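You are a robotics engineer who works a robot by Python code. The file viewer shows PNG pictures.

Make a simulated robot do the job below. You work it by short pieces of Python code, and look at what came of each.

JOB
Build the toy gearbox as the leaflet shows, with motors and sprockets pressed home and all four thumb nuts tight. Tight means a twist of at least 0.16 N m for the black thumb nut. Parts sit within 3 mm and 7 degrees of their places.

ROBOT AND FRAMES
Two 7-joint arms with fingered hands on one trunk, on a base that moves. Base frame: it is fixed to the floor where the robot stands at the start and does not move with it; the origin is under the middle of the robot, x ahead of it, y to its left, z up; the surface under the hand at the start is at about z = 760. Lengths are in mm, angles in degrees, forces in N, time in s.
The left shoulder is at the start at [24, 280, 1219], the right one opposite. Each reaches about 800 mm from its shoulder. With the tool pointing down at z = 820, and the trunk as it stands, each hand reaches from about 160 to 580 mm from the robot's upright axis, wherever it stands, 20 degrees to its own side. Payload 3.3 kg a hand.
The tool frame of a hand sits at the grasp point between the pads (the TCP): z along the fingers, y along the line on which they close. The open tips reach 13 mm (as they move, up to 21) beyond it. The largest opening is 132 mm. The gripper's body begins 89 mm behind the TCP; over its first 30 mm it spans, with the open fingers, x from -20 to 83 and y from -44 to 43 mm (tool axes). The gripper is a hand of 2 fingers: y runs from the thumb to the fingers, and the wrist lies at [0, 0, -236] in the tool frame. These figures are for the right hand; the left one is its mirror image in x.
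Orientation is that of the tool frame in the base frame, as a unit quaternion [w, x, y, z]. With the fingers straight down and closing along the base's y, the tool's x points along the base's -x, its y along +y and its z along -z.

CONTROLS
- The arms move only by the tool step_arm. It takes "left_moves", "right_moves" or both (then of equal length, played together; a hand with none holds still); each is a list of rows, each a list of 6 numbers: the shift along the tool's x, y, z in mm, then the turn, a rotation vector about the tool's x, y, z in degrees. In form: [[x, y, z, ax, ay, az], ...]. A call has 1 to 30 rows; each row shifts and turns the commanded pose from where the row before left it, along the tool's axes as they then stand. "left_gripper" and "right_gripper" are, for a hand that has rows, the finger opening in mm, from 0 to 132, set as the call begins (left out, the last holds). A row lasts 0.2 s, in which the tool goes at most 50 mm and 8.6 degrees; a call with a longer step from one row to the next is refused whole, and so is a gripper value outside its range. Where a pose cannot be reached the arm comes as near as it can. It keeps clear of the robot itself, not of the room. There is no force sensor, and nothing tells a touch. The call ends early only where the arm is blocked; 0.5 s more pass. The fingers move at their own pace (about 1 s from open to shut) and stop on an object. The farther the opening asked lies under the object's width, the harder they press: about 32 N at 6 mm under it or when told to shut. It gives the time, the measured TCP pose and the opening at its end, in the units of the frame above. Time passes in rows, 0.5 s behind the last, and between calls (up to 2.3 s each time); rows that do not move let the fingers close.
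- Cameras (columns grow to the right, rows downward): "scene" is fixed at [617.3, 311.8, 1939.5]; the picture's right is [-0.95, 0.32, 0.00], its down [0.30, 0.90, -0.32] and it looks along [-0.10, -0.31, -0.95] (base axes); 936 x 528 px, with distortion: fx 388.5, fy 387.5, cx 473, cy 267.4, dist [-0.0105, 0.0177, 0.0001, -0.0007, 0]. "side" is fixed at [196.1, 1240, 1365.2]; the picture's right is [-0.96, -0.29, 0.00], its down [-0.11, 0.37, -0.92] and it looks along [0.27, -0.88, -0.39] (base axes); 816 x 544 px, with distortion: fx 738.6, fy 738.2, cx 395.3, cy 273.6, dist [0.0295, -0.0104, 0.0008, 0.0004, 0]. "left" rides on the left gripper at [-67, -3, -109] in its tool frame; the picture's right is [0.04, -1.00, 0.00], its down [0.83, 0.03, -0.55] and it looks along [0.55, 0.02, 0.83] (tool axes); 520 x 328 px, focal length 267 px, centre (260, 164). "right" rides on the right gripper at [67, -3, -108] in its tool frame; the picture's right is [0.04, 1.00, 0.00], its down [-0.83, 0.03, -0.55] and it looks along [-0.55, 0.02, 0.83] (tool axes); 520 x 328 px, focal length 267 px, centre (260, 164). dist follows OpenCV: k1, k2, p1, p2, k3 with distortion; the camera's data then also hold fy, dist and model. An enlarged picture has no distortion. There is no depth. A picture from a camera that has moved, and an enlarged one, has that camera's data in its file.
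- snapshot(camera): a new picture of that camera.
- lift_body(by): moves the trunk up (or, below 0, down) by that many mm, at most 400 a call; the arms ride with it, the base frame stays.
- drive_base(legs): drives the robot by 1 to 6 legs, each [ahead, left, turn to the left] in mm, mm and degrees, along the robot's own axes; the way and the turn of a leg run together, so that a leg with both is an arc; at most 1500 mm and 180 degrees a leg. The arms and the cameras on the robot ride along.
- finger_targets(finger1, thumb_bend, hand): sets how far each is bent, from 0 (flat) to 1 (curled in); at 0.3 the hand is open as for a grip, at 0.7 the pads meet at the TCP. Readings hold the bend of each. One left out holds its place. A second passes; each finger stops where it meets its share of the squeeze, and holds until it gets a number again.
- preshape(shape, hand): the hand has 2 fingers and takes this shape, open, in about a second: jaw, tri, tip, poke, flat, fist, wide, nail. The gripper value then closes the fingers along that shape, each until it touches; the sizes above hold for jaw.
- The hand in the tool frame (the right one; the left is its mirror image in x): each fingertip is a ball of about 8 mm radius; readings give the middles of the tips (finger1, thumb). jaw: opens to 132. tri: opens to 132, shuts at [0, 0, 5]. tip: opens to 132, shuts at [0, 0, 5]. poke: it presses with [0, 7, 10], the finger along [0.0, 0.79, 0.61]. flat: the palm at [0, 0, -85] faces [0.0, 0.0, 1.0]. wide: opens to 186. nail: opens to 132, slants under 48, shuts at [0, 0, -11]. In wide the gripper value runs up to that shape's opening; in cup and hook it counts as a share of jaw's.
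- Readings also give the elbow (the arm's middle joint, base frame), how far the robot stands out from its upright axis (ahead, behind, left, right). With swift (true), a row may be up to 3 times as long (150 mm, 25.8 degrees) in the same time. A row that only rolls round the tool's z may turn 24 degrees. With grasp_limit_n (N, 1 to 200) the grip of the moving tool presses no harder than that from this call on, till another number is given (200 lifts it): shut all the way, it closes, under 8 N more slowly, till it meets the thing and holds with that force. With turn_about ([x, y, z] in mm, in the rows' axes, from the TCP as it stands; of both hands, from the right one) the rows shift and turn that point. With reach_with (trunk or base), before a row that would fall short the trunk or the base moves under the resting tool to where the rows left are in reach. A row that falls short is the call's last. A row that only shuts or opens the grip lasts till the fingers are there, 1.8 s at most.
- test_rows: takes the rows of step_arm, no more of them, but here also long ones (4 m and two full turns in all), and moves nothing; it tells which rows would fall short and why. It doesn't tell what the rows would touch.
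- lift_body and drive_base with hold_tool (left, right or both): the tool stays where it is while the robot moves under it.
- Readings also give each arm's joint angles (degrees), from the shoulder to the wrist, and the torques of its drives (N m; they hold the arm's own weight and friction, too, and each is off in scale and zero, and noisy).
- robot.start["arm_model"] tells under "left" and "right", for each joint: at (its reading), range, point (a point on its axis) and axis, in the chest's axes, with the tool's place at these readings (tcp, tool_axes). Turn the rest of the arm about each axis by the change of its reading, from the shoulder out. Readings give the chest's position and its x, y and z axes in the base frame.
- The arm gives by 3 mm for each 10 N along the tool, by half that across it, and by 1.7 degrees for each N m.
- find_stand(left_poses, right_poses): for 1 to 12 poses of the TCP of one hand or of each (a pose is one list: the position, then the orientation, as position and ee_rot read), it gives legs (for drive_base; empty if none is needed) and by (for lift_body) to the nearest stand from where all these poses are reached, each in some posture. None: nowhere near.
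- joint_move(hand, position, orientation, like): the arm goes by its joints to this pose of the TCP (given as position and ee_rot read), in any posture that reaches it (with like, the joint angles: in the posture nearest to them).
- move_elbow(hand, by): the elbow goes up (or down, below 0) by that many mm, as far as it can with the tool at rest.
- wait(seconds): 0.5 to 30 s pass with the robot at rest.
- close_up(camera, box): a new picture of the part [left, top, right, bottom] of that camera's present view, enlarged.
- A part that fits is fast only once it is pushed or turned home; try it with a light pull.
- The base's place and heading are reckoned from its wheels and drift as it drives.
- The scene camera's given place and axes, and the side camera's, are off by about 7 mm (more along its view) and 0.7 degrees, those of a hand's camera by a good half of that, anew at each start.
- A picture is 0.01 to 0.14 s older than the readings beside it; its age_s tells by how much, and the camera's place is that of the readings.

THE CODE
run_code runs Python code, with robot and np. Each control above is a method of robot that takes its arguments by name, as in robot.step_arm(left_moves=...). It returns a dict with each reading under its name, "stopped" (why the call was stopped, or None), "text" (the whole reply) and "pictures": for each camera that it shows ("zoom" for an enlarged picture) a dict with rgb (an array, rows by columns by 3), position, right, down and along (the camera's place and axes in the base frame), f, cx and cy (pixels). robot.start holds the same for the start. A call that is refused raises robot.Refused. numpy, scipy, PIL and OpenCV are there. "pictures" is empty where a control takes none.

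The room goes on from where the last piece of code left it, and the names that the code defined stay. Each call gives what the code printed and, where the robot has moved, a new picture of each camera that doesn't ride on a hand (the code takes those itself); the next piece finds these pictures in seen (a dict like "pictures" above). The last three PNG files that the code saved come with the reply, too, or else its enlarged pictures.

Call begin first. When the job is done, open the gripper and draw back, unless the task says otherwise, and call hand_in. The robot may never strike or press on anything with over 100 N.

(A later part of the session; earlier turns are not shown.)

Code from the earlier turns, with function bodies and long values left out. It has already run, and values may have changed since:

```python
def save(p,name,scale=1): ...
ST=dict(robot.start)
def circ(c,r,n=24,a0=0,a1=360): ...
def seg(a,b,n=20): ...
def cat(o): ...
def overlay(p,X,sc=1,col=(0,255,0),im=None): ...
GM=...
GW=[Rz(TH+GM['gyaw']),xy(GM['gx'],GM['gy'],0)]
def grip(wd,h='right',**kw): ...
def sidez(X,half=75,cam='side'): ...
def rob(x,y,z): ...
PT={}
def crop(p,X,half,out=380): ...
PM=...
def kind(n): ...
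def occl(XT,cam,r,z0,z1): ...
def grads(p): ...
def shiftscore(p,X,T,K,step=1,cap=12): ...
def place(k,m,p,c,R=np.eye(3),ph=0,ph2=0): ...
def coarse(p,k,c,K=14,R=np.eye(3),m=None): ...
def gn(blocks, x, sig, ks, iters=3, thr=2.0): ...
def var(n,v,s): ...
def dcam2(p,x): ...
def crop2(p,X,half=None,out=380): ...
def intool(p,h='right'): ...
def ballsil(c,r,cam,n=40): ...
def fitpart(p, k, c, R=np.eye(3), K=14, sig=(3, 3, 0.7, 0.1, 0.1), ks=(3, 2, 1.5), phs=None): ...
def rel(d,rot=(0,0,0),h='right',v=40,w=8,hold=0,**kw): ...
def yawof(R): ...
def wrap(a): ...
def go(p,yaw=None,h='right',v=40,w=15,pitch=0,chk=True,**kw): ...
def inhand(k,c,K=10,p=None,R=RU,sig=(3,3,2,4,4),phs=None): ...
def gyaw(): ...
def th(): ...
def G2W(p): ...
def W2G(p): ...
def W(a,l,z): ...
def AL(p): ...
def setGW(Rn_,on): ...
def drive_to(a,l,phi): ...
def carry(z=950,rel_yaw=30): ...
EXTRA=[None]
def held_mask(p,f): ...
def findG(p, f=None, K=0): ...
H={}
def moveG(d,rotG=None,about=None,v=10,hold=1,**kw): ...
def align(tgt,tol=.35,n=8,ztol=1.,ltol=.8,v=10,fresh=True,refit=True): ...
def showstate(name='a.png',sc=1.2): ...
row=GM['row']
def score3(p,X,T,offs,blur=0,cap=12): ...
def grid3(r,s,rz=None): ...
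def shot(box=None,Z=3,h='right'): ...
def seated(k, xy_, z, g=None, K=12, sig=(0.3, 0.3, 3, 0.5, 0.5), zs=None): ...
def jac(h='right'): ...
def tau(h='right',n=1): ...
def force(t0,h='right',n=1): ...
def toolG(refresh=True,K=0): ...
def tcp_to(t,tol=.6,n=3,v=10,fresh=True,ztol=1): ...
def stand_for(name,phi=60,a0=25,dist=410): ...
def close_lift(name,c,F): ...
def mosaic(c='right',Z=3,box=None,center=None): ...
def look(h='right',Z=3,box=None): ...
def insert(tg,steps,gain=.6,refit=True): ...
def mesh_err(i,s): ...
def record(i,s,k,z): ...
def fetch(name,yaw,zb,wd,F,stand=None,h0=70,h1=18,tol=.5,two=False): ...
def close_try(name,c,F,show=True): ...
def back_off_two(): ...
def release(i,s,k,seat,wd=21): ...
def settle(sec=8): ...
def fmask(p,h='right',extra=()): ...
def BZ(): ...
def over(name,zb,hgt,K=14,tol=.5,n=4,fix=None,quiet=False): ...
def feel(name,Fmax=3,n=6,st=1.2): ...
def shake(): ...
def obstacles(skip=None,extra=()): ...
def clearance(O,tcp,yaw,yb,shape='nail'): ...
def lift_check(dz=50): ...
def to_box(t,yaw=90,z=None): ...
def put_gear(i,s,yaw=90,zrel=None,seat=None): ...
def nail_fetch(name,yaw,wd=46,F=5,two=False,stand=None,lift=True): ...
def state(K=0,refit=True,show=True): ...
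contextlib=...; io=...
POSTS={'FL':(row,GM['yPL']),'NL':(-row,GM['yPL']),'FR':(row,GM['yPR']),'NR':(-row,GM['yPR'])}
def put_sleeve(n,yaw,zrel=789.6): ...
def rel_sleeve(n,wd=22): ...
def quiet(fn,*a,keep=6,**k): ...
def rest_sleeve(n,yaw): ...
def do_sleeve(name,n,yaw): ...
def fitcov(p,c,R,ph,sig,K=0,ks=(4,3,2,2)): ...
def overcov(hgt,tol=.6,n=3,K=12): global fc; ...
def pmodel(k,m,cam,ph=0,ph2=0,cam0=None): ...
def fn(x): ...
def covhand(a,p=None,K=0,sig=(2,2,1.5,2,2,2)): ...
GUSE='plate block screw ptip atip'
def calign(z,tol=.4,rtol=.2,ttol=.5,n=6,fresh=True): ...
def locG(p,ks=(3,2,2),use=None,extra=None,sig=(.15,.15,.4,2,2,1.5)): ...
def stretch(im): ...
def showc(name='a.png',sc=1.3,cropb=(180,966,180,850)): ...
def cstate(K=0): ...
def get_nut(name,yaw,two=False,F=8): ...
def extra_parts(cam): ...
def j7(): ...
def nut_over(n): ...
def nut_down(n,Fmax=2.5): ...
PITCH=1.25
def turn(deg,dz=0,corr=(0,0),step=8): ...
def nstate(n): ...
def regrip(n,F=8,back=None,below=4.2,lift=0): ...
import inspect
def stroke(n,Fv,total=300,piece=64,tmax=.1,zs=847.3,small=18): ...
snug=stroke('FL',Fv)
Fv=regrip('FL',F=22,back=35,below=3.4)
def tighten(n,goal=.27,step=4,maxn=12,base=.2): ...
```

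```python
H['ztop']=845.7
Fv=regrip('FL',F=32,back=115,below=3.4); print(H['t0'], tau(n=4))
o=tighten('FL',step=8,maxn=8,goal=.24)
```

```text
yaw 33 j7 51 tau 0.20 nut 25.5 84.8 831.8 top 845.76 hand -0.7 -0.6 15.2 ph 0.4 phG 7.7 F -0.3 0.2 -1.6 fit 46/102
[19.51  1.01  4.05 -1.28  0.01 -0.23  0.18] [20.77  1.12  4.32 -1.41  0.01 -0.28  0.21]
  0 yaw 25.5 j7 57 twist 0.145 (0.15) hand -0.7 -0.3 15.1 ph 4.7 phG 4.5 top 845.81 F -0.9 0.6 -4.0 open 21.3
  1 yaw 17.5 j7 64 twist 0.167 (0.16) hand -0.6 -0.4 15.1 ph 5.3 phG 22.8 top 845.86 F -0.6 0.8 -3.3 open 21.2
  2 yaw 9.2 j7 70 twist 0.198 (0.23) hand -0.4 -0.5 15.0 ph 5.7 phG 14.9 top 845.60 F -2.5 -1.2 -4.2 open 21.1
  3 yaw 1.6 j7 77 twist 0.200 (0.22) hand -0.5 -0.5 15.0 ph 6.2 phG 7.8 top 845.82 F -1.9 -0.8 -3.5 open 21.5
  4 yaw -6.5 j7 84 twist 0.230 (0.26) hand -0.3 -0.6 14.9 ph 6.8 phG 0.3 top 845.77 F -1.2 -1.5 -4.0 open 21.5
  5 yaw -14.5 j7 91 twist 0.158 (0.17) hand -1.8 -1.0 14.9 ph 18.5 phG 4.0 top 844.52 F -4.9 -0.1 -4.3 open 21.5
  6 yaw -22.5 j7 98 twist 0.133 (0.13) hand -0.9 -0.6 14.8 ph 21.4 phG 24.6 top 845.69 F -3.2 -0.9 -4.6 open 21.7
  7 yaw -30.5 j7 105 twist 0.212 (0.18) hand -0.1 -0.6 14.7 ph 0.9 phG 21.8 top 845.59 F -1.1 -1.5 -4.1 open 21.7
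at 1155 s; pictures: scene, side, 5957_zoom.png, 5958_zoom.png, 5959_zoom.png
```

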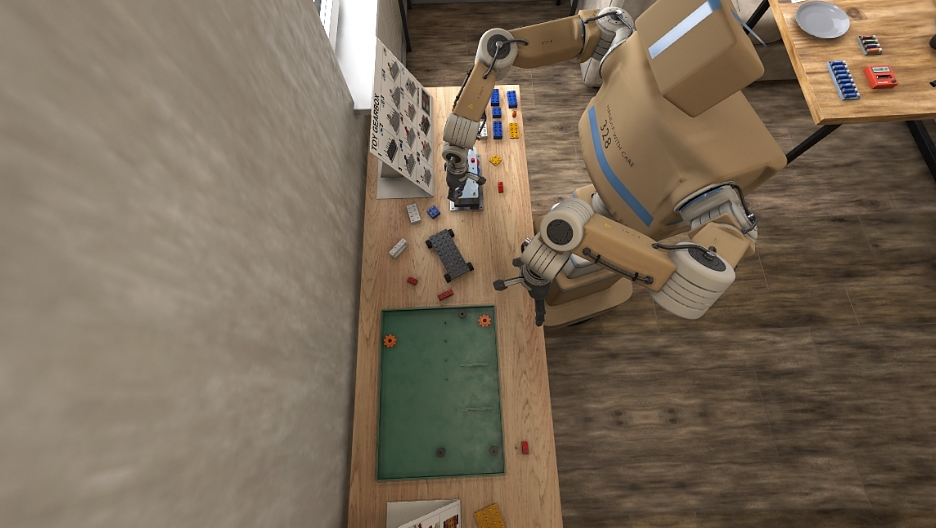

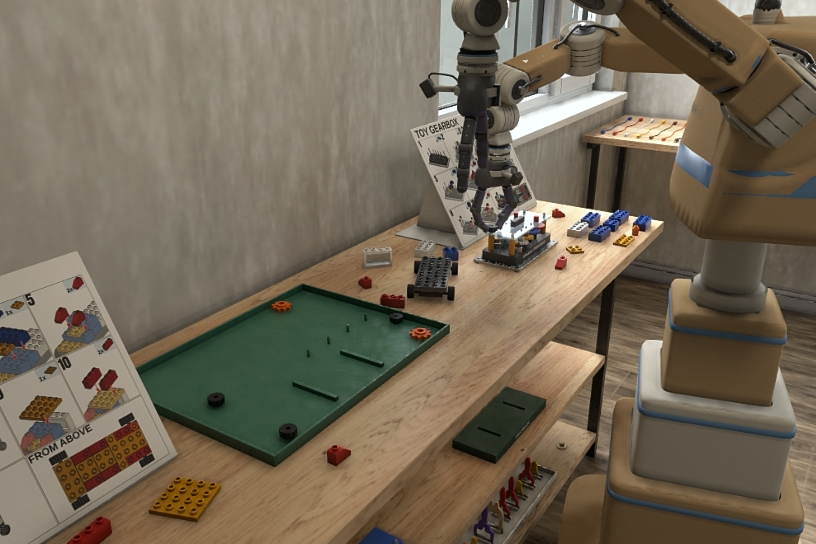

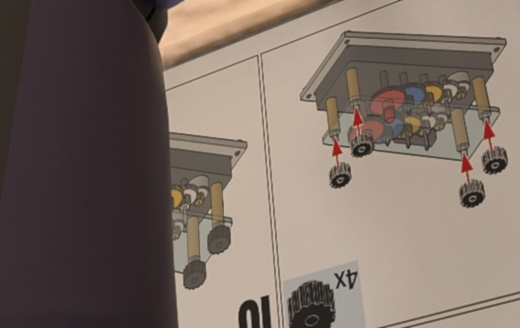

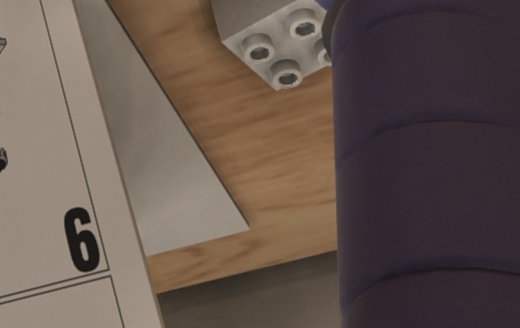

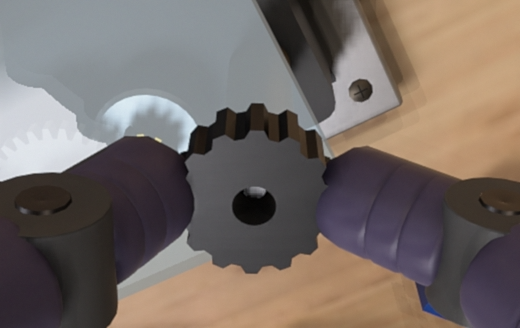

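```python
o=tighten('FL',step=5,maxn=2,goal=.235)
NUT={'FL':dict(ph=H['ph']%(360/14),top=H['ztop'])}
grip(36,grasp_limit_n=8); print(tau(n=4))
p=shot(); g=findG(p); H['g']=g
```

```text
0 yaw -35.1 j7 109 twist 0.247 (0.25) hand 0.1 -0.7 14.6 ph 1.7 phG 18.0 top 845.59 F -2.1 -1.4 -4.8 open 21.7
[19.77  0.93  4.62 -0.45  0.01 -0.26  0.18]
at 1160 s; pictures: scene, side, 5985_zoom.png, 5986_zoom.png, 5987_zoom.png
```

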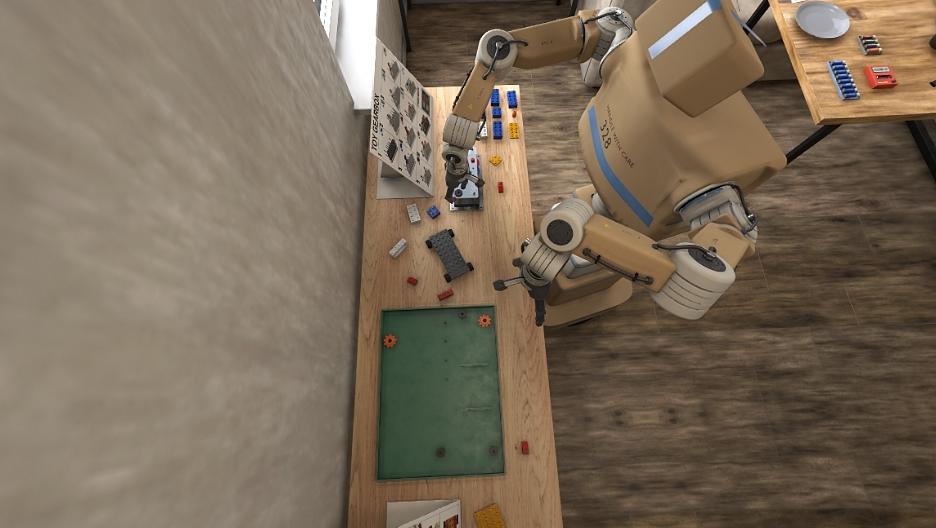

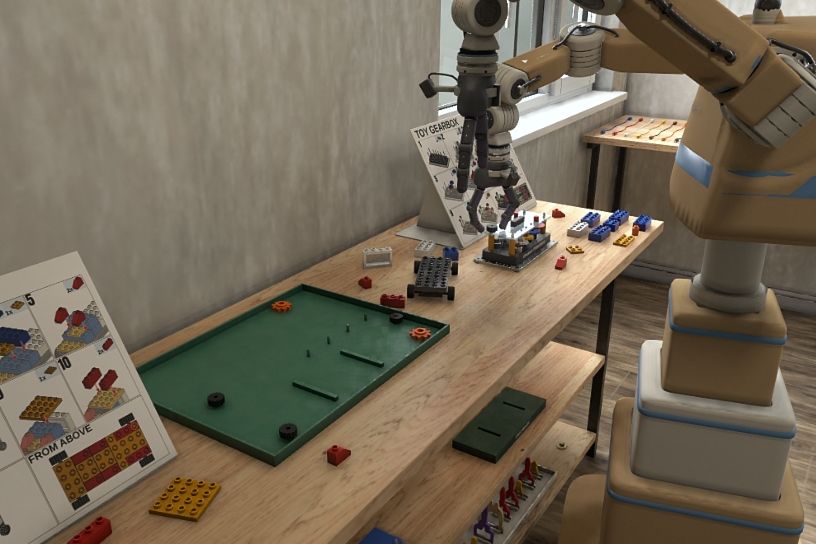

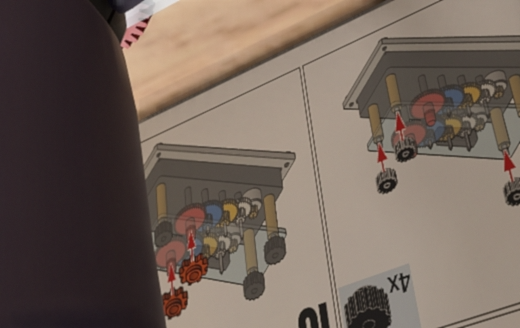

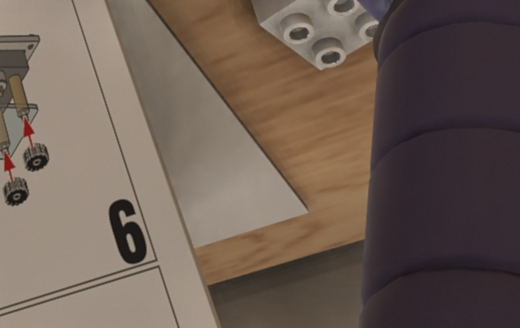

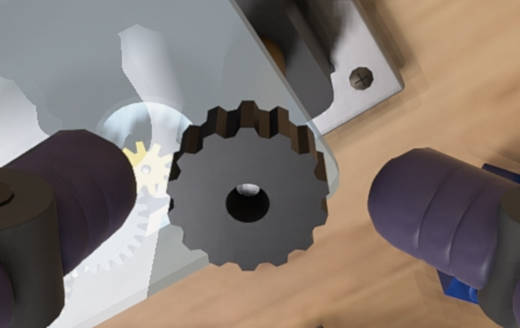

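```python
rel([0,0,-45],v=8); print(ST['right_joint angles'], AL(PT['nut2']))
grip(44); ok=get_nut('nut2',90); print(ok, ST['right_grip_width'])
```

```text
[101.4, 8.5, -115.1, 69.5, -72.1, 16.3, 113.2] [516.48 226.1  765.92]
stand [28.6  20.27] 60.0
[102.2, 34.6, -126.2, 90.3, -60.1, 8.8, 25.2]
 over nut2 70 [-3.75  1.93 -1.8 ] 77 766.8
 over nut2 70 [ 0.61 -0.83  0.89] 76 765.8
 shift [-0.58  2.48  0.  ]
 over nut2 18 [-1.12  1.01 -0.4 ] 78 765.4
 over nut2 0 [0.31 0.93 0.86] 77 766.1
 over nut2 0 [0.35 0.69 0.26] 78 765.5
 over nut2 0 [-0.8 -0.6  0.7] 77 765.2
 over nut2 0 [-0.78 -0.64  0.15] 78 765.4
 over nut2 0 [ 0.25  0.22 -0.45] 76 766.0
20.5 [[0.5, 18.0, 4.9], [0.0, -18.1, 4.5]] [-0.33 -0.65  1.58]
 inhand nut [ 0.48 -0.06 13.17] lean [-0.57  0.15] {'med': 0.22, 'inl': 60, 'n': 80} w 20.5 ph 5.6
 inhand nut [ 0.69 -0.02 12.77] lean [-0.88 -0.22] {'med': 0.22, 'inl': 60, 'n': 80} w 20.5 ph 5.6
 inhand nut [ 0.63 -0.03 12.87] lean [-0.84 -0.16] {'med': 0.25, 'inl': 61, 'n': 80} w 20.5 ph 5.5
held True
 inhand nut [ 0.59 -0.04 12.93] lean [-0.8  -0.14] {'med': 0.23, 'inl': 59, 'n': 80} w 20.5 ph 5.5
stable True [[0.5, 18.0, 4.9], [0.0, -18.1, 4.5]]
True 20.5
at 1184 s; pictures: scene, side, a.png
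```

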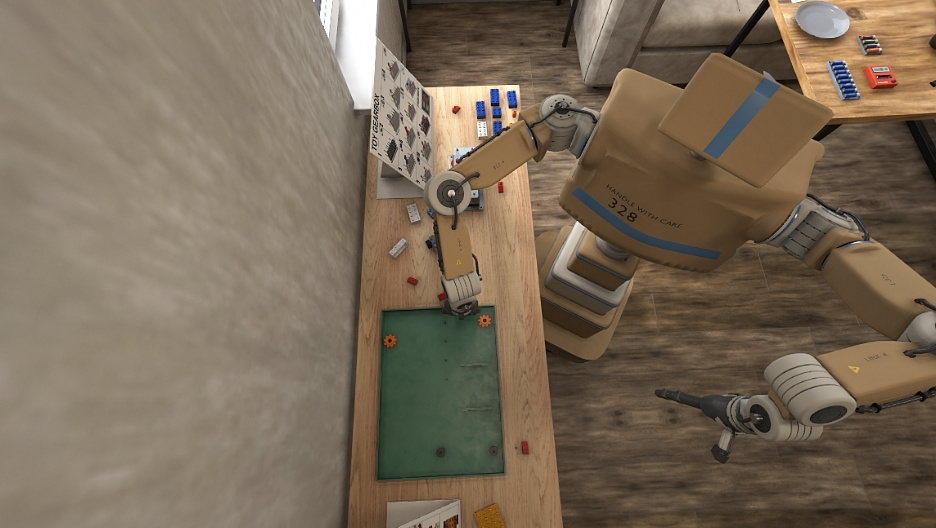

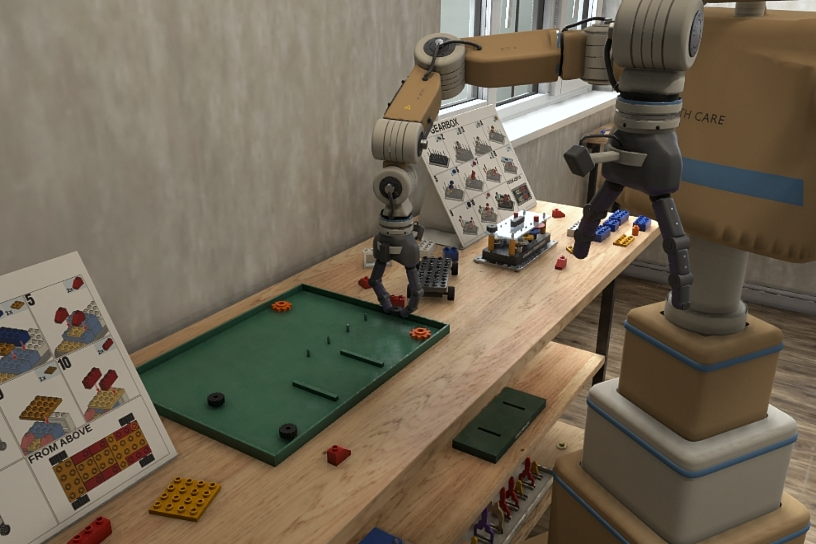

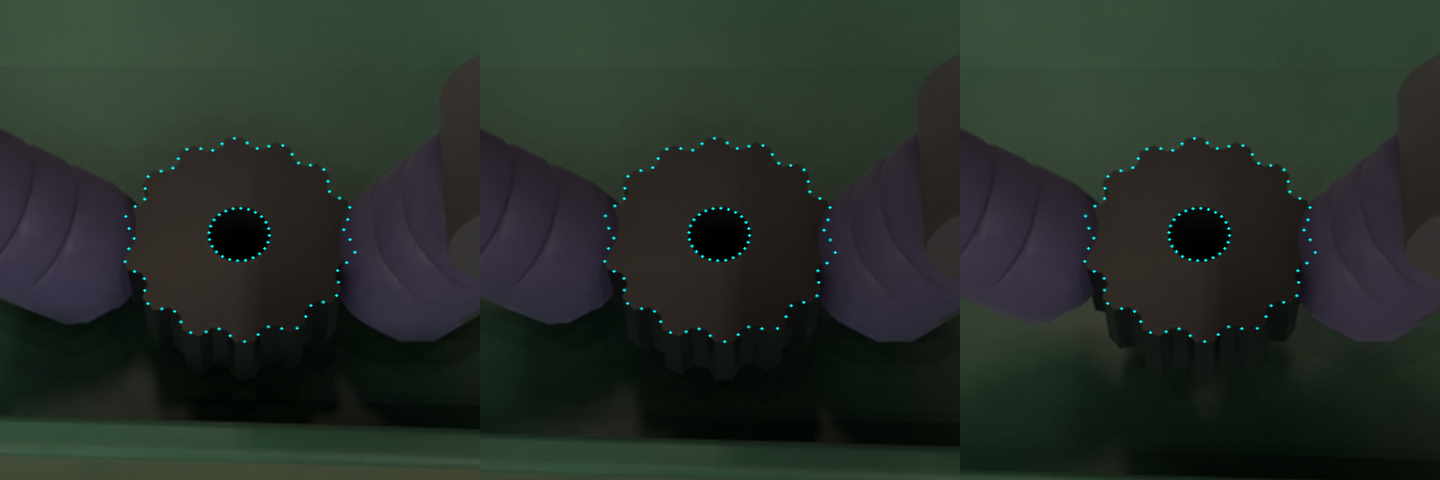

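```python
lift_check(50); to_box(POSTS['FR'],90); nut_over('FR'); showstate()
```

```text
inhand nut [ 0.58 -0.01 12.96] lean [-0.87 -0.27] {'med': 0.33, 'inl': 56, 'n': 80} w 20.5 ph 5.5
stand [  31.18 -119.07] 16.1
 G search [-0.55 -0.71  0.  ] 0 197
 14.1 -18.3 888.9 lean 0.6 0.9 hand 0.4 0.0 13.0 fit 49/126
 26.3 -85.8 867.4 lean -1.1 0.0 hand 0.5 -0.1 13.0 fit 46/113
 27.2 -86.4 857.3 lean -0.5 -0.4 hand 0.5 -0.0 13.1 fit 46/75
j7 -157.1 yaw -131.82277822115816
 25.0 -84.7 847.5 lean -0.9 -0.0 hand 0.4 -0.0 13.1 fit 47/68
 WEAK G FIT {'med': 0.38, 'inl': 52, 'n': 572}
 25.6 -84.9 844.1 lean -1.1 -0.5 hand 0.4 -0.0 13.1 fit 49/52
 WEAK G FIT {'med': 0.42, 'inl': 53, 'n': 572}
 25.0 -83.8 842.3 lean -1.1 -0.4 hand 0.4 -0.0 13.2 fit 47/53
 WEAK G FIT {'med': 0.34, 'inl': 60, 'n': 572}
 25.0 -83.9 840.8 lean -0.7 -0.6 hand 0.3 -0.0 13.2 fit 48/60
 WEAK G FIT {'med': 0.53, 'inl': 51, 'n': 572}
 25.7 -85.1 842.9 lean -1.0 -0.7 hand 0.3 -0.0 13.3 fit 46/51
 WEAK G FIT {'med': 0.48, 'inl': 56, 'n': 572}
 25.4 -84.1 841.6 lean 0.4 0.1 hand 0.3 -0.0 13.3 fit 46/56
 25.3 -84.3 841.8 lean 0.5 0.2 hand 0.3 -0.0 13.3 fit 45/66
at 1201 s; pictures: scene, side, a.png
```

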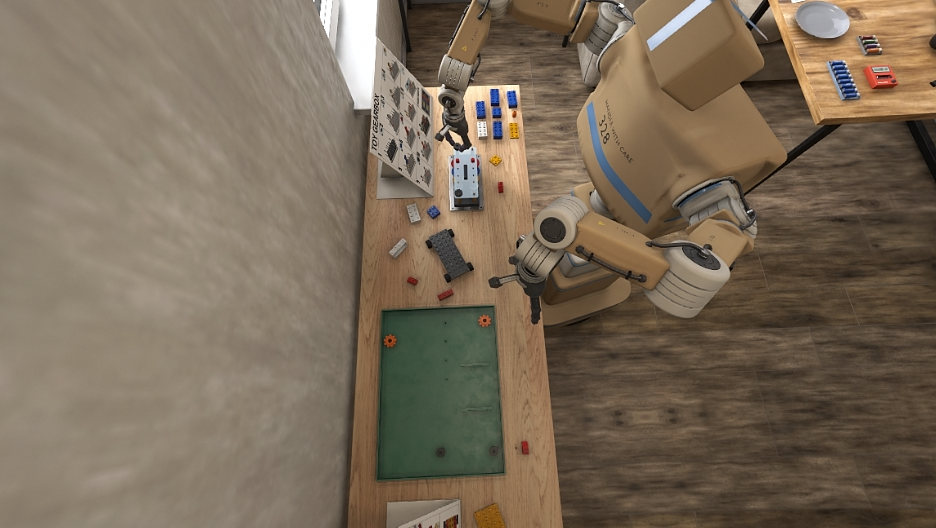

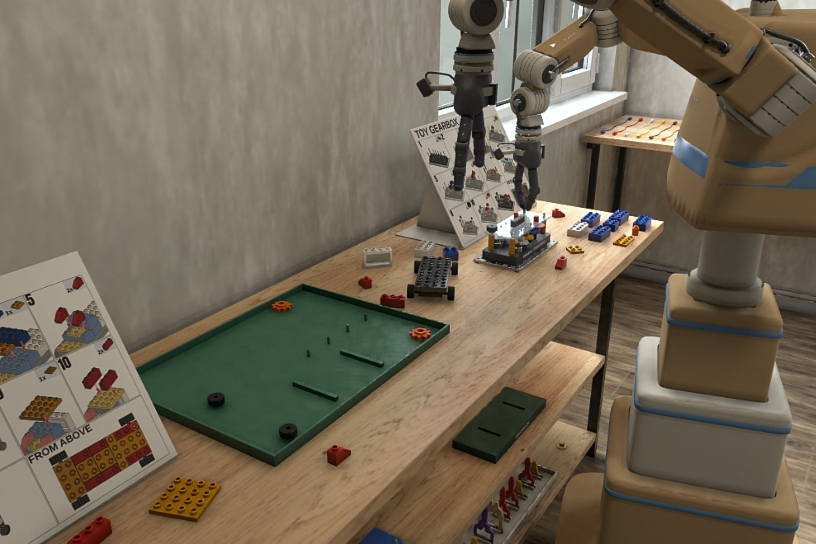

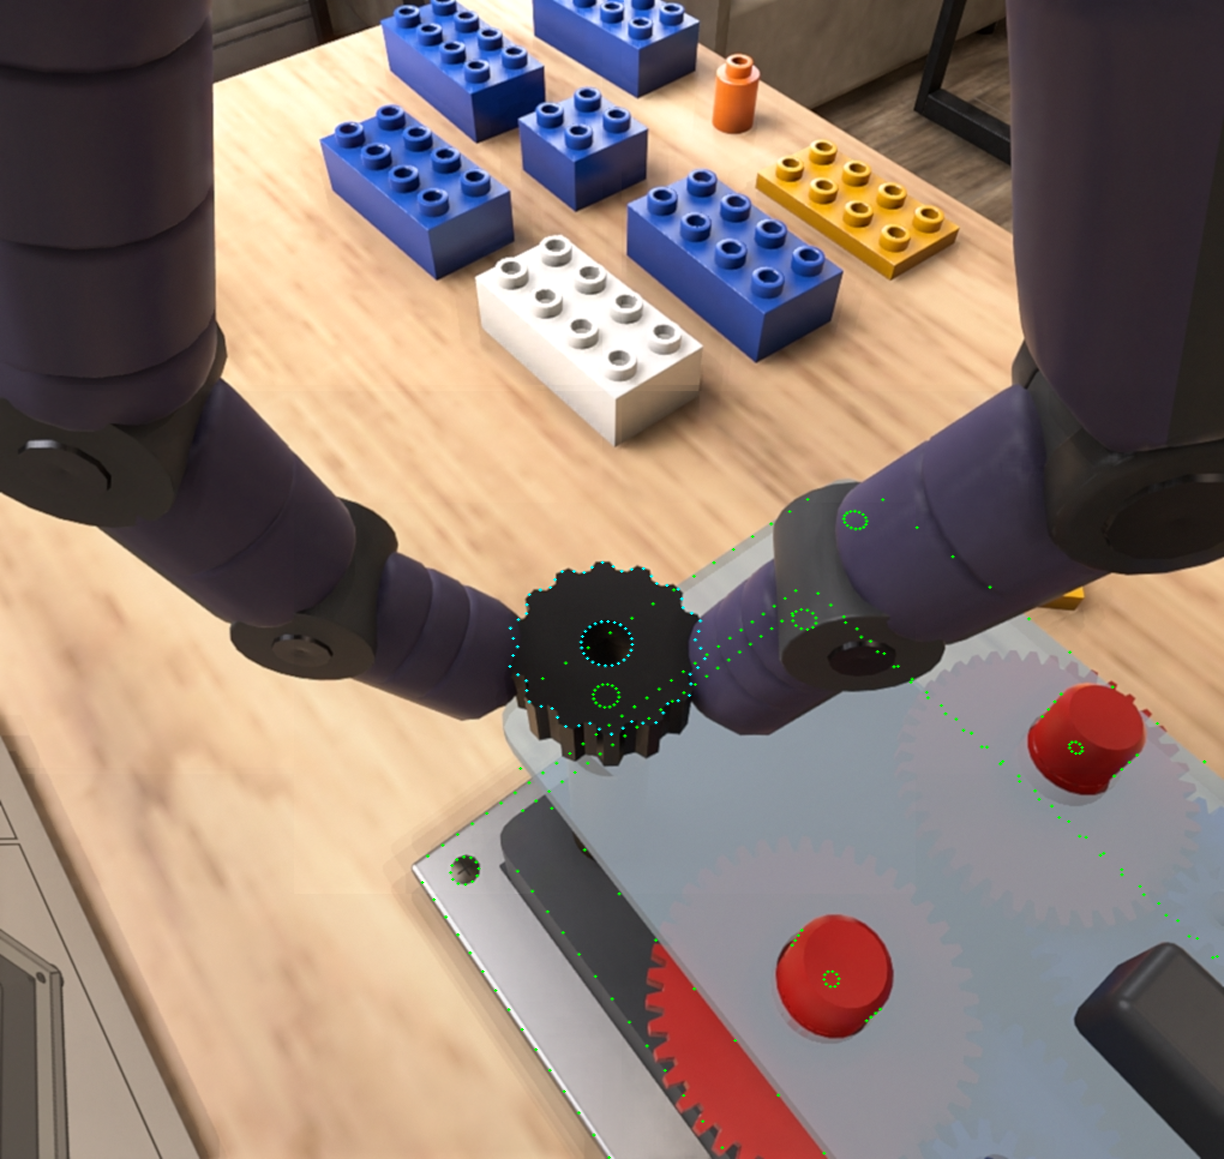

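```python
import re
src=inspect.getsource(findG)
names=set(re.findall(r'([A-Za-z_][A-Za-z_0-9]*)\(',src))
print({k:(np.round(v,2) if np.isscalar(v) else '...') for k,v in GM.items()})
print({k:(np.round(v,2) if np.isscalar(v) else '...') for k,v in PM.items()})
```

```text
{'row': np.float64(25.17), 'yPL': np.float64(84.55), 'yPR': np.float64(-84.55), 'yM': np.float64(59.42), 'y1': np.float64(39.25), 'y2': np.float64(15.1), 'y3': np.float64(-12.08), 'y4': np.float64(-39.25), 'zP': np.float64(840.31), 'zA': np.float64(834.85), 'zA4': np.float64(832.78), 'zB': np.float64(788.48), 'zPl': np.float64(768.27), 'plx': np.float64(55.67), 'ply': np.float64(107.86), 'bx': np.float64(42.22), 'by': np.float64(96.57), 'scx': np.float64(47.81), 'scy': np.float64(100.78), 'scr': np.float64(2.79), 'rM': np.float64(12.17), 'rP': np.float64(2.93), 'rPt': np.float64(1.8), 'rA': np.float64(2.03), 'rAt': np.float64(0.92), 'rB': np.float64(4.18), 's1': np.float64(802.53), 's2': np.float64(807.93), 's3': np.float64(813.44), 's4': np.float64(818.9), 'gx': np.float64(493.19), 'gy': np.float64(-232.33), 'gyaw': np.float64(0.49)}
{'mr': np.float64(11.97), 'mrt': np.float64(10.95), 'mh': np.float64(29.51), 'mhp': np.float64(36.98), 'gt': np.float64(3.63), 'gh': np.float64(12.6), 'gb': np.float64(2.14), 'w0': np.float64(0.85), 'sl': np.float64(0.21), 'add': np.float64(1.02), 'ded': np.float64(1.11), 'pw0': np.float64(0.77), 'psl': np.float64(0.12), 'rr': np.float64(6.02), 'rrt': np.float64(4.63), 'rh': np.float64(23.9), 'sr': np.float64(6.4), 'srt': np.float64(6.19), 'sb': np.float64(3.35), 'sh': np.float64(39.29), 'nr': np.float64(12.46), 'nh': np.float64(13.47), 'nb': np.float64(3.23), 'kr': np.float64(19.26), 'kroot': np.float64(14.27), 'kt': np.float64(4.77), 'kh': np.float64(11.46), 'khr': np.float64(10.52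), 'kb': np.float64(6.07), 'kw': np.float64(1.61), 'ksl': np.float64(0.37), 'nN': np.int64(14), 'nw': np.float64(0.85), 'nsl': np.float64(0.8), 'nd': np.float64(1.23), 'ct': np.float64(4.23), 'cx': np.float64(38.09), 'cy': np.float64(95.98), 'chp': np.float64(3.63), 'cha': np.float64(2.58), 'chb': np.float64(6.68), 'hx': np.float64(4.88), 'hy': np.float64(24.61), 'hz': np.float64(17.15), 'hy0': np.float64(7.31)}
at 1201 s; pictures: none, as the robot has not moved
```

```python
print(EXTRA, GUSE); 
save(sidez(G2W([*POSTS['FR'],842])+[5,-8,0],40),'a.png')
```

```text
[<function extra_parts at 0x7f0d85113240>] plate block screw ptip atip
at 1201 s; pictures: a.png
```

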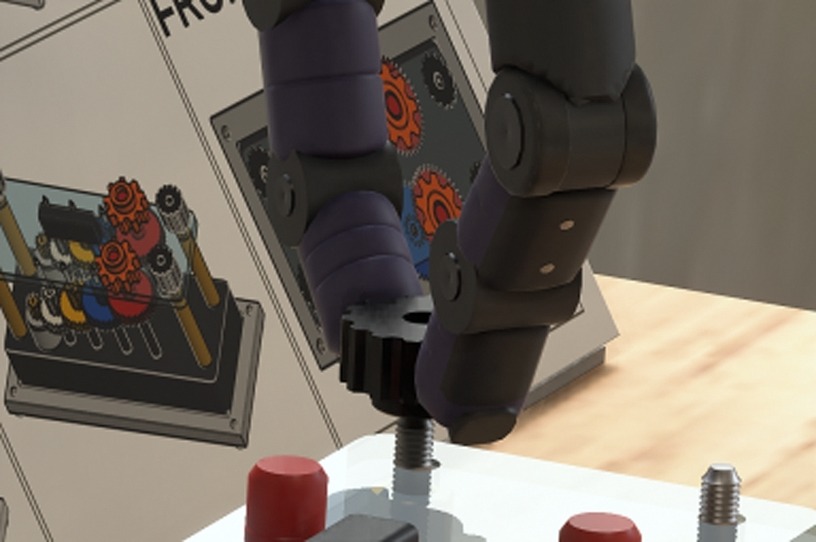

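```python
GS=[]
_ns=nstate
def nstate(n):
    Fv=_ns(n); g=H['g']
    if g['info']['inl']>110 and len(GS)<14: GS.append(g)
    return Fv
nut_down('FR'); Fv=nstate('FR')
save(sidez(G2W([*POSTS['FR'],842])+[5,-8,0],40),'a.png')
```

```text
WEAK G FIT {'med': 0.3, 'inl': 59, 'n': 572}
 25.1 -85.6 839.6 lean 1.3 -0.7 hand 0.2 0.2 13.3 fit 45/59
[ 0.28 -0.1  -0.12] 0.21
 25.2 -84.4 837.9 lean 1.4 -0.6 hand 0.2 0.2 13.4 fit 45/62
[ 0.26  0.03 -0.37] 0.17
 WEAK G FIT {'med': 0.33, 'inl': 59, 'n': 572}
 25.3 -84.3 836.8 lean 0.3 -1.5 hand 0.4 0.2 13.4 fit 52/59
[ 0.76 -0.07 -0.06] 0.2
 25.7 -84.1 835.9 lean -0.3 -0.6 hand 0.5 0.4 13.4 fit 54/61
[ 0.93  0.59 -1.82] 0.19
 25.2 -84.5 835.3 lean -0.1 0.4 hand 0.1 0.5 13.3 fit 51/66
[ 1.75 -0.36  2.91] 0.19
 yaw -131 j7 -158 tau 0.19 nut 25.3 -84.5 835.3 top 848.42 hand 0.2 0.6 13.3 ph 5.6 phG 2.7 F 1.4 -0.3 3.8 fit 50/65
at 1208 s; pictures: scene, side, a.png
```

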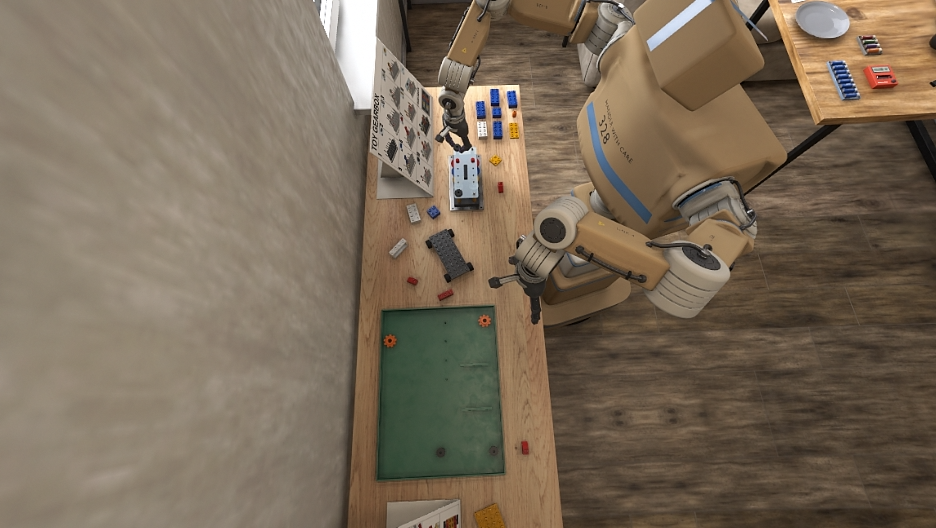

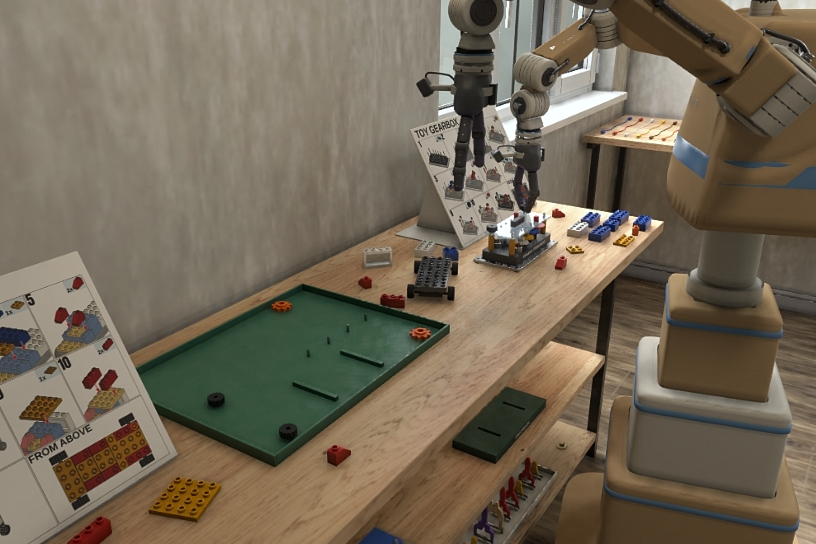

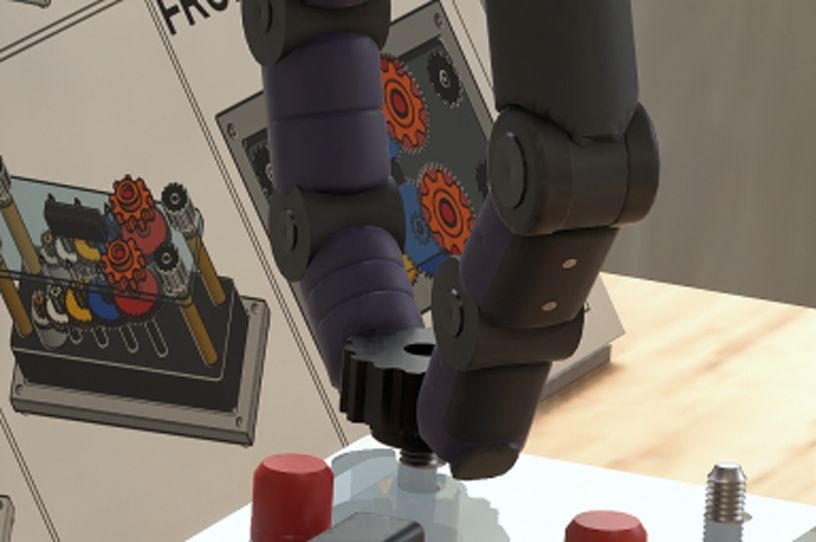

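```python
def obs_top(nuts=(),spr=()):
    O=[]
    for s in(-1,1):
        for z in(838,841,843.5): O+=[list(a)+[0] for a in circ([s*row,GM['y4'],z],6.0 if z<842 else 4.8,24)[0]]
        if s in spr:
            O+=[list(a)+[0] for a in circ([s*row,GM['y4'],839],19.3,40)[0]]+[list(a)+[0] for a in circ([s*row,GM['y4'],846],10.5,30)[0]]
    for n in nuts:
        for z in (840,845.8): O+=[list(a)+[0] for a in circ([*POSTS[n],z],12.5,40)[0]]
    for y in np.arange(-17.5,32.1,1.5):
        for x in(-5,5): O.append([x,y,846,0]); O.append([x,y,841,0])
    return np.array(O)
def sweep(n,nuts,yb,z=847.2,spr=()):
    O=obs_top([k for k in nuts if k!=n],spr); return {y:round(clearance(O,np.r_[POSTS[n],z],y,yb,'jaw'),1) for y in range(240,-121,-20)}
for n,nuts in(('FR',[]),('FR',['NR']),('NR',['FR']),('NL',['FL'])):
    for yb in(18.5,25): print(n,nuts,yb,' '.join('%d:%.0f'%kv for kv in sweep(n,nuts,yb).items()))
```

```text
FR [] 18.5 240:25 220:18 200:12 180:10 160:12 140:18 120:25 100:32 80:29 60:22 40:17 20:7 0:3 -20:7 -40:17 -60:25 -80:32 -100:32 -120:25
FR [] 25 240:24 220:16 200:8 180:5 160:8 140:16 120:25 100:34 80:26 60:17 40:16 20:6 0:1 -20:6 -40:16 -60:25 -80:33 -100:31 -120:24
FR ['NR'] 18.5 240:12 220:18 200:12 180:10 160:12 140:18 120:7 100:1 80:1 60:7 40:17 20:7 0:3 -20:7 -40:17 -60:12 -80:7 -100:7 -120:12
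FR ['NR'] 25 240:9 220:16 200:8 180:5 160:8 140:16 120:6 100:-1 80:-1 60:6 40:16 20:6 0:1 -20:6 -40:16 -60:9 -80:2 -100:2 -120:9
NR ['FR'] 18.5 240:7 220:18 200:12 180:10 160:12 140:18 120:12 100:7 80:7 60:12 40:17 20:7 0:3 -20:7 -40:17 -60:7 -80:1 -100:1 -120:7
NR ['FR'] 25 240:6 220:16 200:8 180:5 160:8 140:16 120:9 100:2 80:2 60:9 40:16 20:6 0:1 -20:6 -40:16 -60:6 -80:-1 -100:-1 -120:6
NL ['FL'] 18.5 240:7 220:17 200:13 180:18 160:27 140:19 120:12 100:7 80:7 60:12 40:19 20:20 0:24 -20:27 -40:18 -60:7 -80:1 -100:1 -120:7
NL ['FL'] 25 240:6 220:13 200:8 180:15 160:27 140:18 120:9 100:2 80:2 60:9 40:18 20:16 0:20 -20:27 -40:18 -60:6 -80:-1 -100:-1 -120:6
at 1208 s; pictures: none, as the robot has not moved
```

```python
snug=stroke('FR',Fv,zs=0,total=310); print(snug,len(GS))
```

```text
yaw 165 j7 -98 tau 0.22 nut 25.1 -84.7 835.7 top 849.34 hand 0.6 0.0 13.3 ph 7.0 phG 17.2 F 3.3 -0.5 3.2 fit 48/100
 yaw 100 j7 -36 tau 0.24 nut 25.1 -84.7 836.3 top 849.71 hand 0.2 -0.5 13.2 ph 7.1 phG 4.6 F 3.1 -1.7 2.8 fit 48/197
 yaw 36 j7 29 tau 0.19 nut 25.1 -84.4 835.7 top 849.34 hand 0.1 -0.6 13.2 ph 7.6 phG 18.3 F 1.4 -1.8 0.0 fit 44/97
 yaw -27 j7 92 tau 0.22 nut 25.2 -84.6 835.8 top 849.08 hand 0.0 -1.0 13.1 ph 7.9 phG 6.2 F -0.9 -2.1 0.5 fit 58/75
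 yaw -82 j7 145 tau 0.20 nut 25.0 -84.4 835.7 top 848.88 hand 0.5 -1.0 13.0 ph 8.3 phG 4.0 F -2.9 0.1 -2.2 fit 60/78
False 1
at 1218 s; pictures: scene, side, 6312_zoom.png, 6313_zoom.png, 6314_zoom.png
```

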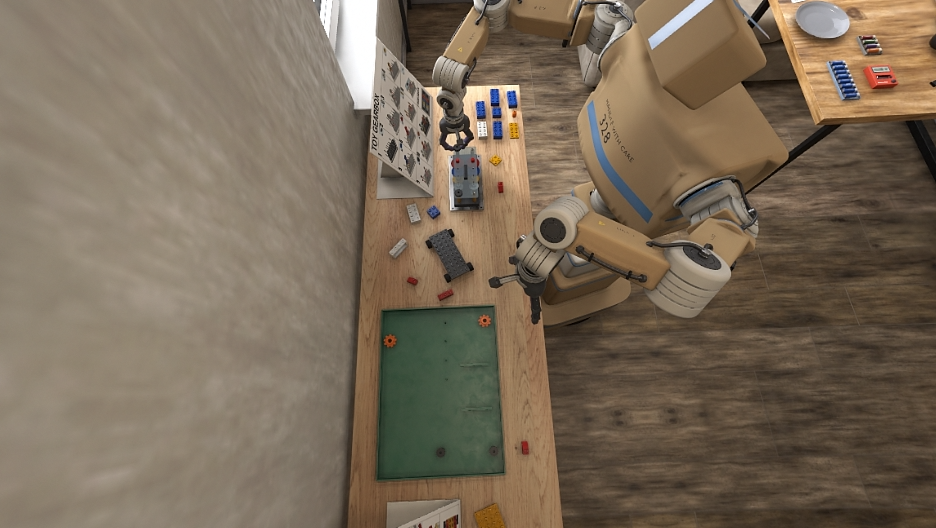

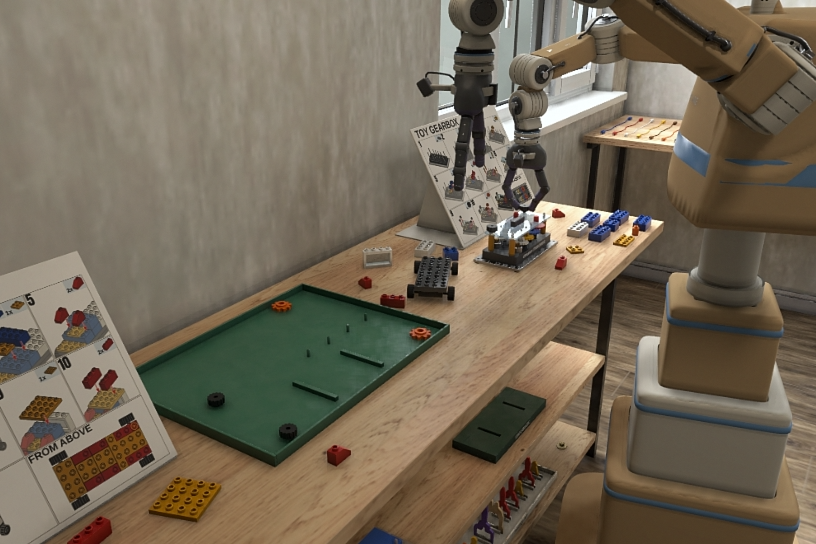

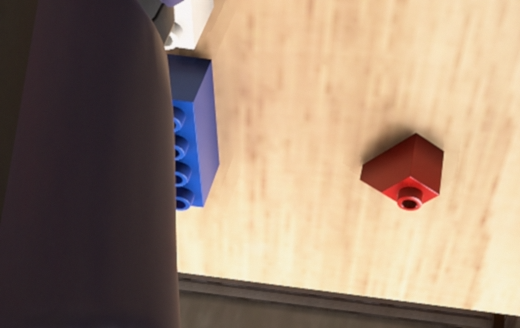

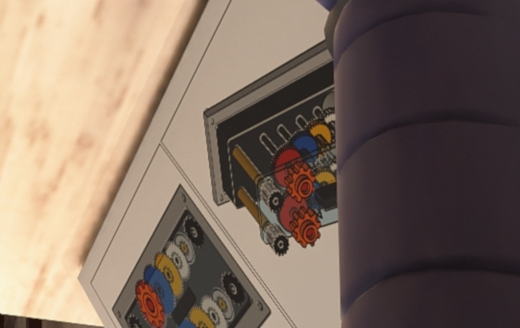

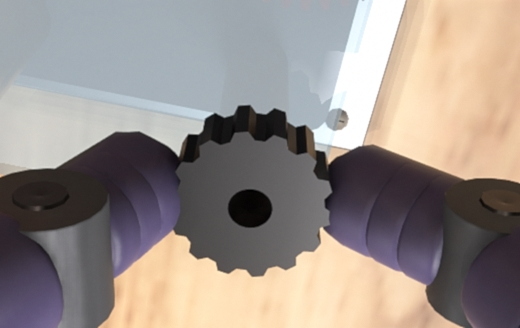

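```python
g=GS[0]
def shaft_top(x,s): return circ([s*row+x[2],GM['y4']+x[3],x[0]],x[1],20)
xs=[]
for s in(1,-1):
    best=max([(score3(g,*shaft_top([z,r,0,0],s),np.zeros((1,3)))[0],z,r) for z in np.arange(841,847,.25) for r in np.arange(4.2,5.4,.2)])
    x,info,sd=gn([([0,1,2,3],lambda x:(g,*shaft_top(x,s)))],[best[1],best[2],0,0],np.array([1,.5,.05,.05]),(3,2,2)); print(s,best,x,info); xs.append(x)
X=np.vstack([shaft_top(xs[0],1)[0],shaft_top(xs[1],-1)[0]])
def handle(x):
    o=[seg([x[0]+s*x[1],x[2]+3,x[4]],[x[0]+s*x[1],x[3]-3,x[4]],14) for s in(1,-1)]+[seg([x[0]-3,x[2],x[4]],[x[0]+3,x[2],x[4]],4),seg([x[0]-3,x[3],x[4]],[x[0]+3,x[3],x[4]],4)]
    return cat(o)
Xh=handle([.4,4.88,7.31+.3-24.61,7.31+.3+24.61,828.7+17.15])[0]
im=overlay(g,np.vstack([X,Xh]),1.2,(0,255,255),overlay(g,g['X'],1.2)); save(im[::-1,::-1],'a.png')
```

```text
1 (np.float64(33.91018113401195), np.float64(843.5), np.float64(4.6000000000000005)) [843.73   4.74   0.08   0.01] {'med': 0.38, 'inl': 18, 'n': 20}
-1 (np.float64(31.558664232314218), np.float64(843.5), np.float64(4.6000000000000005)) [843.75   4.72   0.01   0.01] {'med': 0.16, 'inl': 15, 'n': 20}
at 1218 s; pictures: a.png
```

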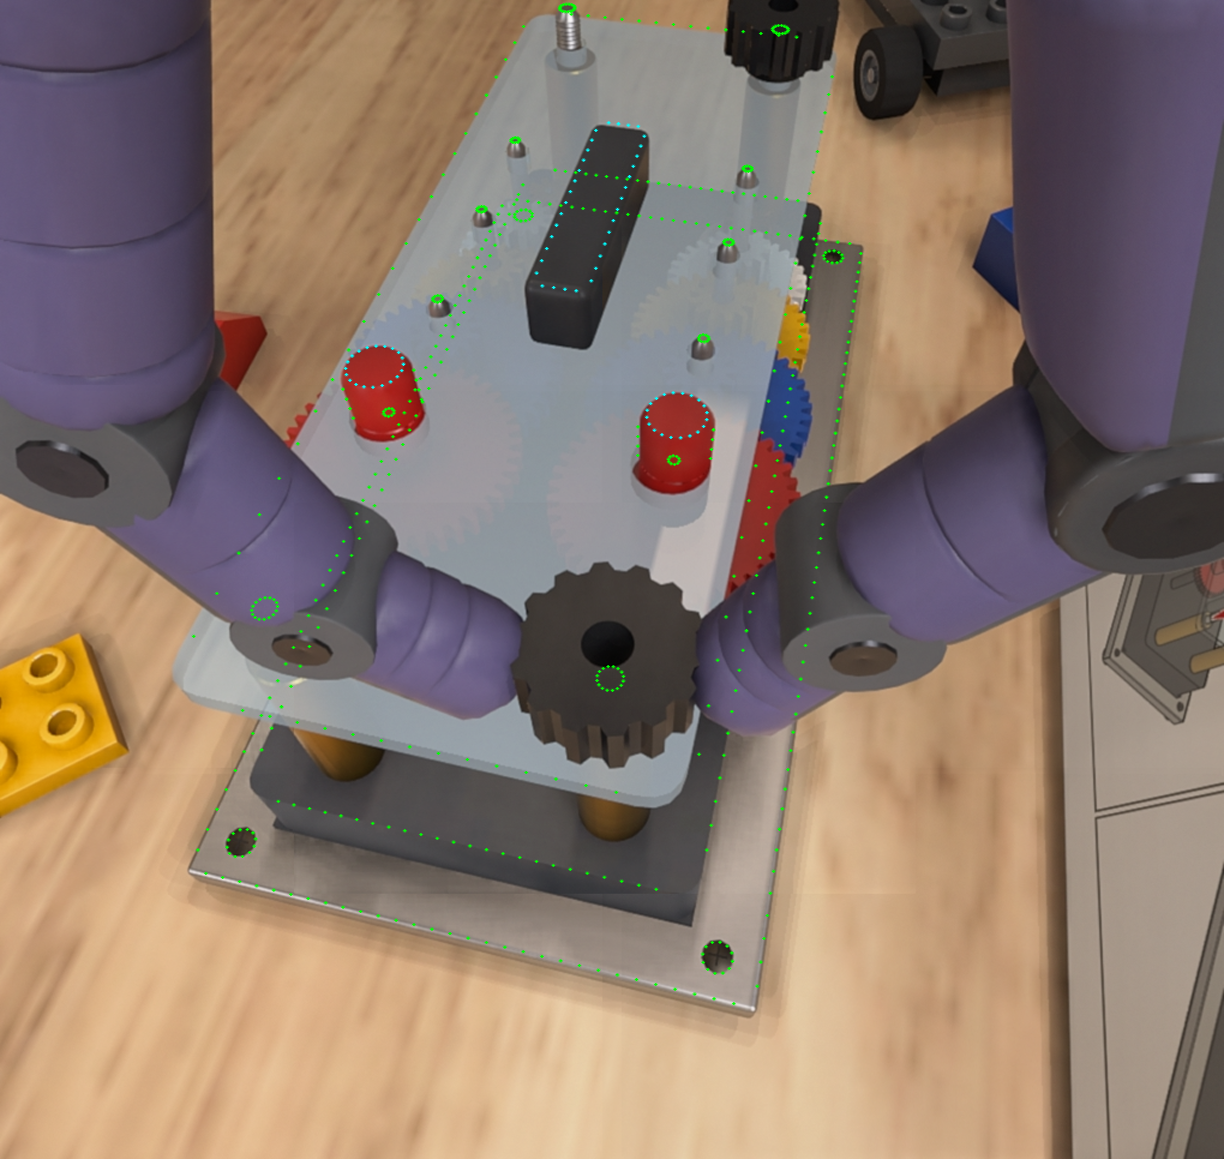

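```python
SPR=[]
def extra2(cam):
    o=[extra_parts(cam)]
    for s in(-1,1):
        if s not in SPR: o.append(circ([s*row,GM['y4'],843.74],4.73,24))
    for n in NUT: o.append(circ([*POSTS[n],845.7],PM['nb'],12))
    return cat(o)
EXTRA[0]=extra2
def stroke(n,Fv,total=310,piece=64,tmax=.1,zs=846.3,small=18):
    tg=np.array(POSTS[n]); done=0; tau0=.2; first=True; zt=H.get('zt',H['ztop'])
    while done<total-1 and j7()<155:
        d=min(piece if zt>zs else small,total-done,160-j7()); ph0=H['f']['ph']
        cor=-GW[0].T@Fv*.06; cor=np.clip(cor[:2],-.3,.3)
        turn(d,PITCH*d/360+np.clip(-Fv[2]*.1,-.4,.2)*min(1,d/40),corr=-cor*min(1,d/40)); Fv=nstate(n); done+=d
        zt-=PITCH*d/360; w=.3 if H['g']['info']['inl']>90 else .12; zt+=w*np.clip(H['ztop']-zt,-.6,.6); H['zt']=zt; H['ztop']=zt
        slip=(H['f']['ph']-ph0+12.86)%25.71-12.86
        if (abs(slip)>(5.5 if first else 4)) or ST['right_joint torques'][6]-tau0>tmax or abs(H['f']['c'][0])>3: print('  snug? slip %.1f zt %.2f'%(slip,zt)); return True
        first=False
    print('  zt %.2f'%zt); return False
H['zt']=H['ztop']=849.0
for i in range(2):
    Fv=regrip('FR',lift=6); snug=stroke('FR',Fv)
    if snug: break
```

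```text
yaw -131 j7 -158 tau 0.19 nut 24.9 -84.7 835.2 top 849.01 hand 0.3 -0.6 14.6 ph 6.2 phG 4.0 F -0.2 0.6 -1.0 fit 43/80
 yaw 165 j7 -98 tau 0.22 nut 24.5 -84.6 834.5 top 848.76 hand -0.1 -0.6 14.5 ph 6.0 phG 16.7 F 0.1 -0.1 0.4 fit 44/128
 yaw 101 j7 -35 tau 0.22 nut 24.8 -84.3 834.9 top 848.90 hand -0.4 -1.5 14.4 ph 5.8 phG 3.9 F 3.7 0.5 1.9 fit 51/232
 yaw 37 j7 29 tau 0.22 nut 25.2 -84.4 834.7 top 848.43 hand -0.3 -1.5 14.4 ph 5.5 phG 16.9 F 2.3 -2.4 0.4 fit 47/119
 yaw -27 j7 91 tau 0.24 nut 25.7 -84.8 834.0 top 847.94 hand -1.1 -1.3 14.3 ph 5.1 phG 4.1 F 0.3 -2.9 1.3 fit 56/86
 yaw -81 j7 146 tau 0.22 nut 25.1 -85.0 833.9 top 847.73 hand -0.9 -1.2 14.2 ph 5.1 phG 1.5 F -0.7 -2.1 -1.1 fit 60/108
  zt 847.91
 yaw -130 j7 -159 tau 0.16 nut 24.8 -84.8 834.2 top 848.23 hand 0.2 -0.5 14.3 ph 2.6 phG 1.3 F -0.3 -0.1 -0.3 fit 48/76
 yaw 166 j7 -99 tau 0.17 nut 25.2 -84.5 834.6 top 848.14 hand 0.9 -0.7 14.3 ph 10.1 phG 21.9 F 0.6 -0.4 -0.1 fit 46/125
  snug? slip 7.4 zt 847.82
at 1249 s; pictures: scene, side, 6466_zoom.png, 6467_zoom.png, 6468_zoom.png
```

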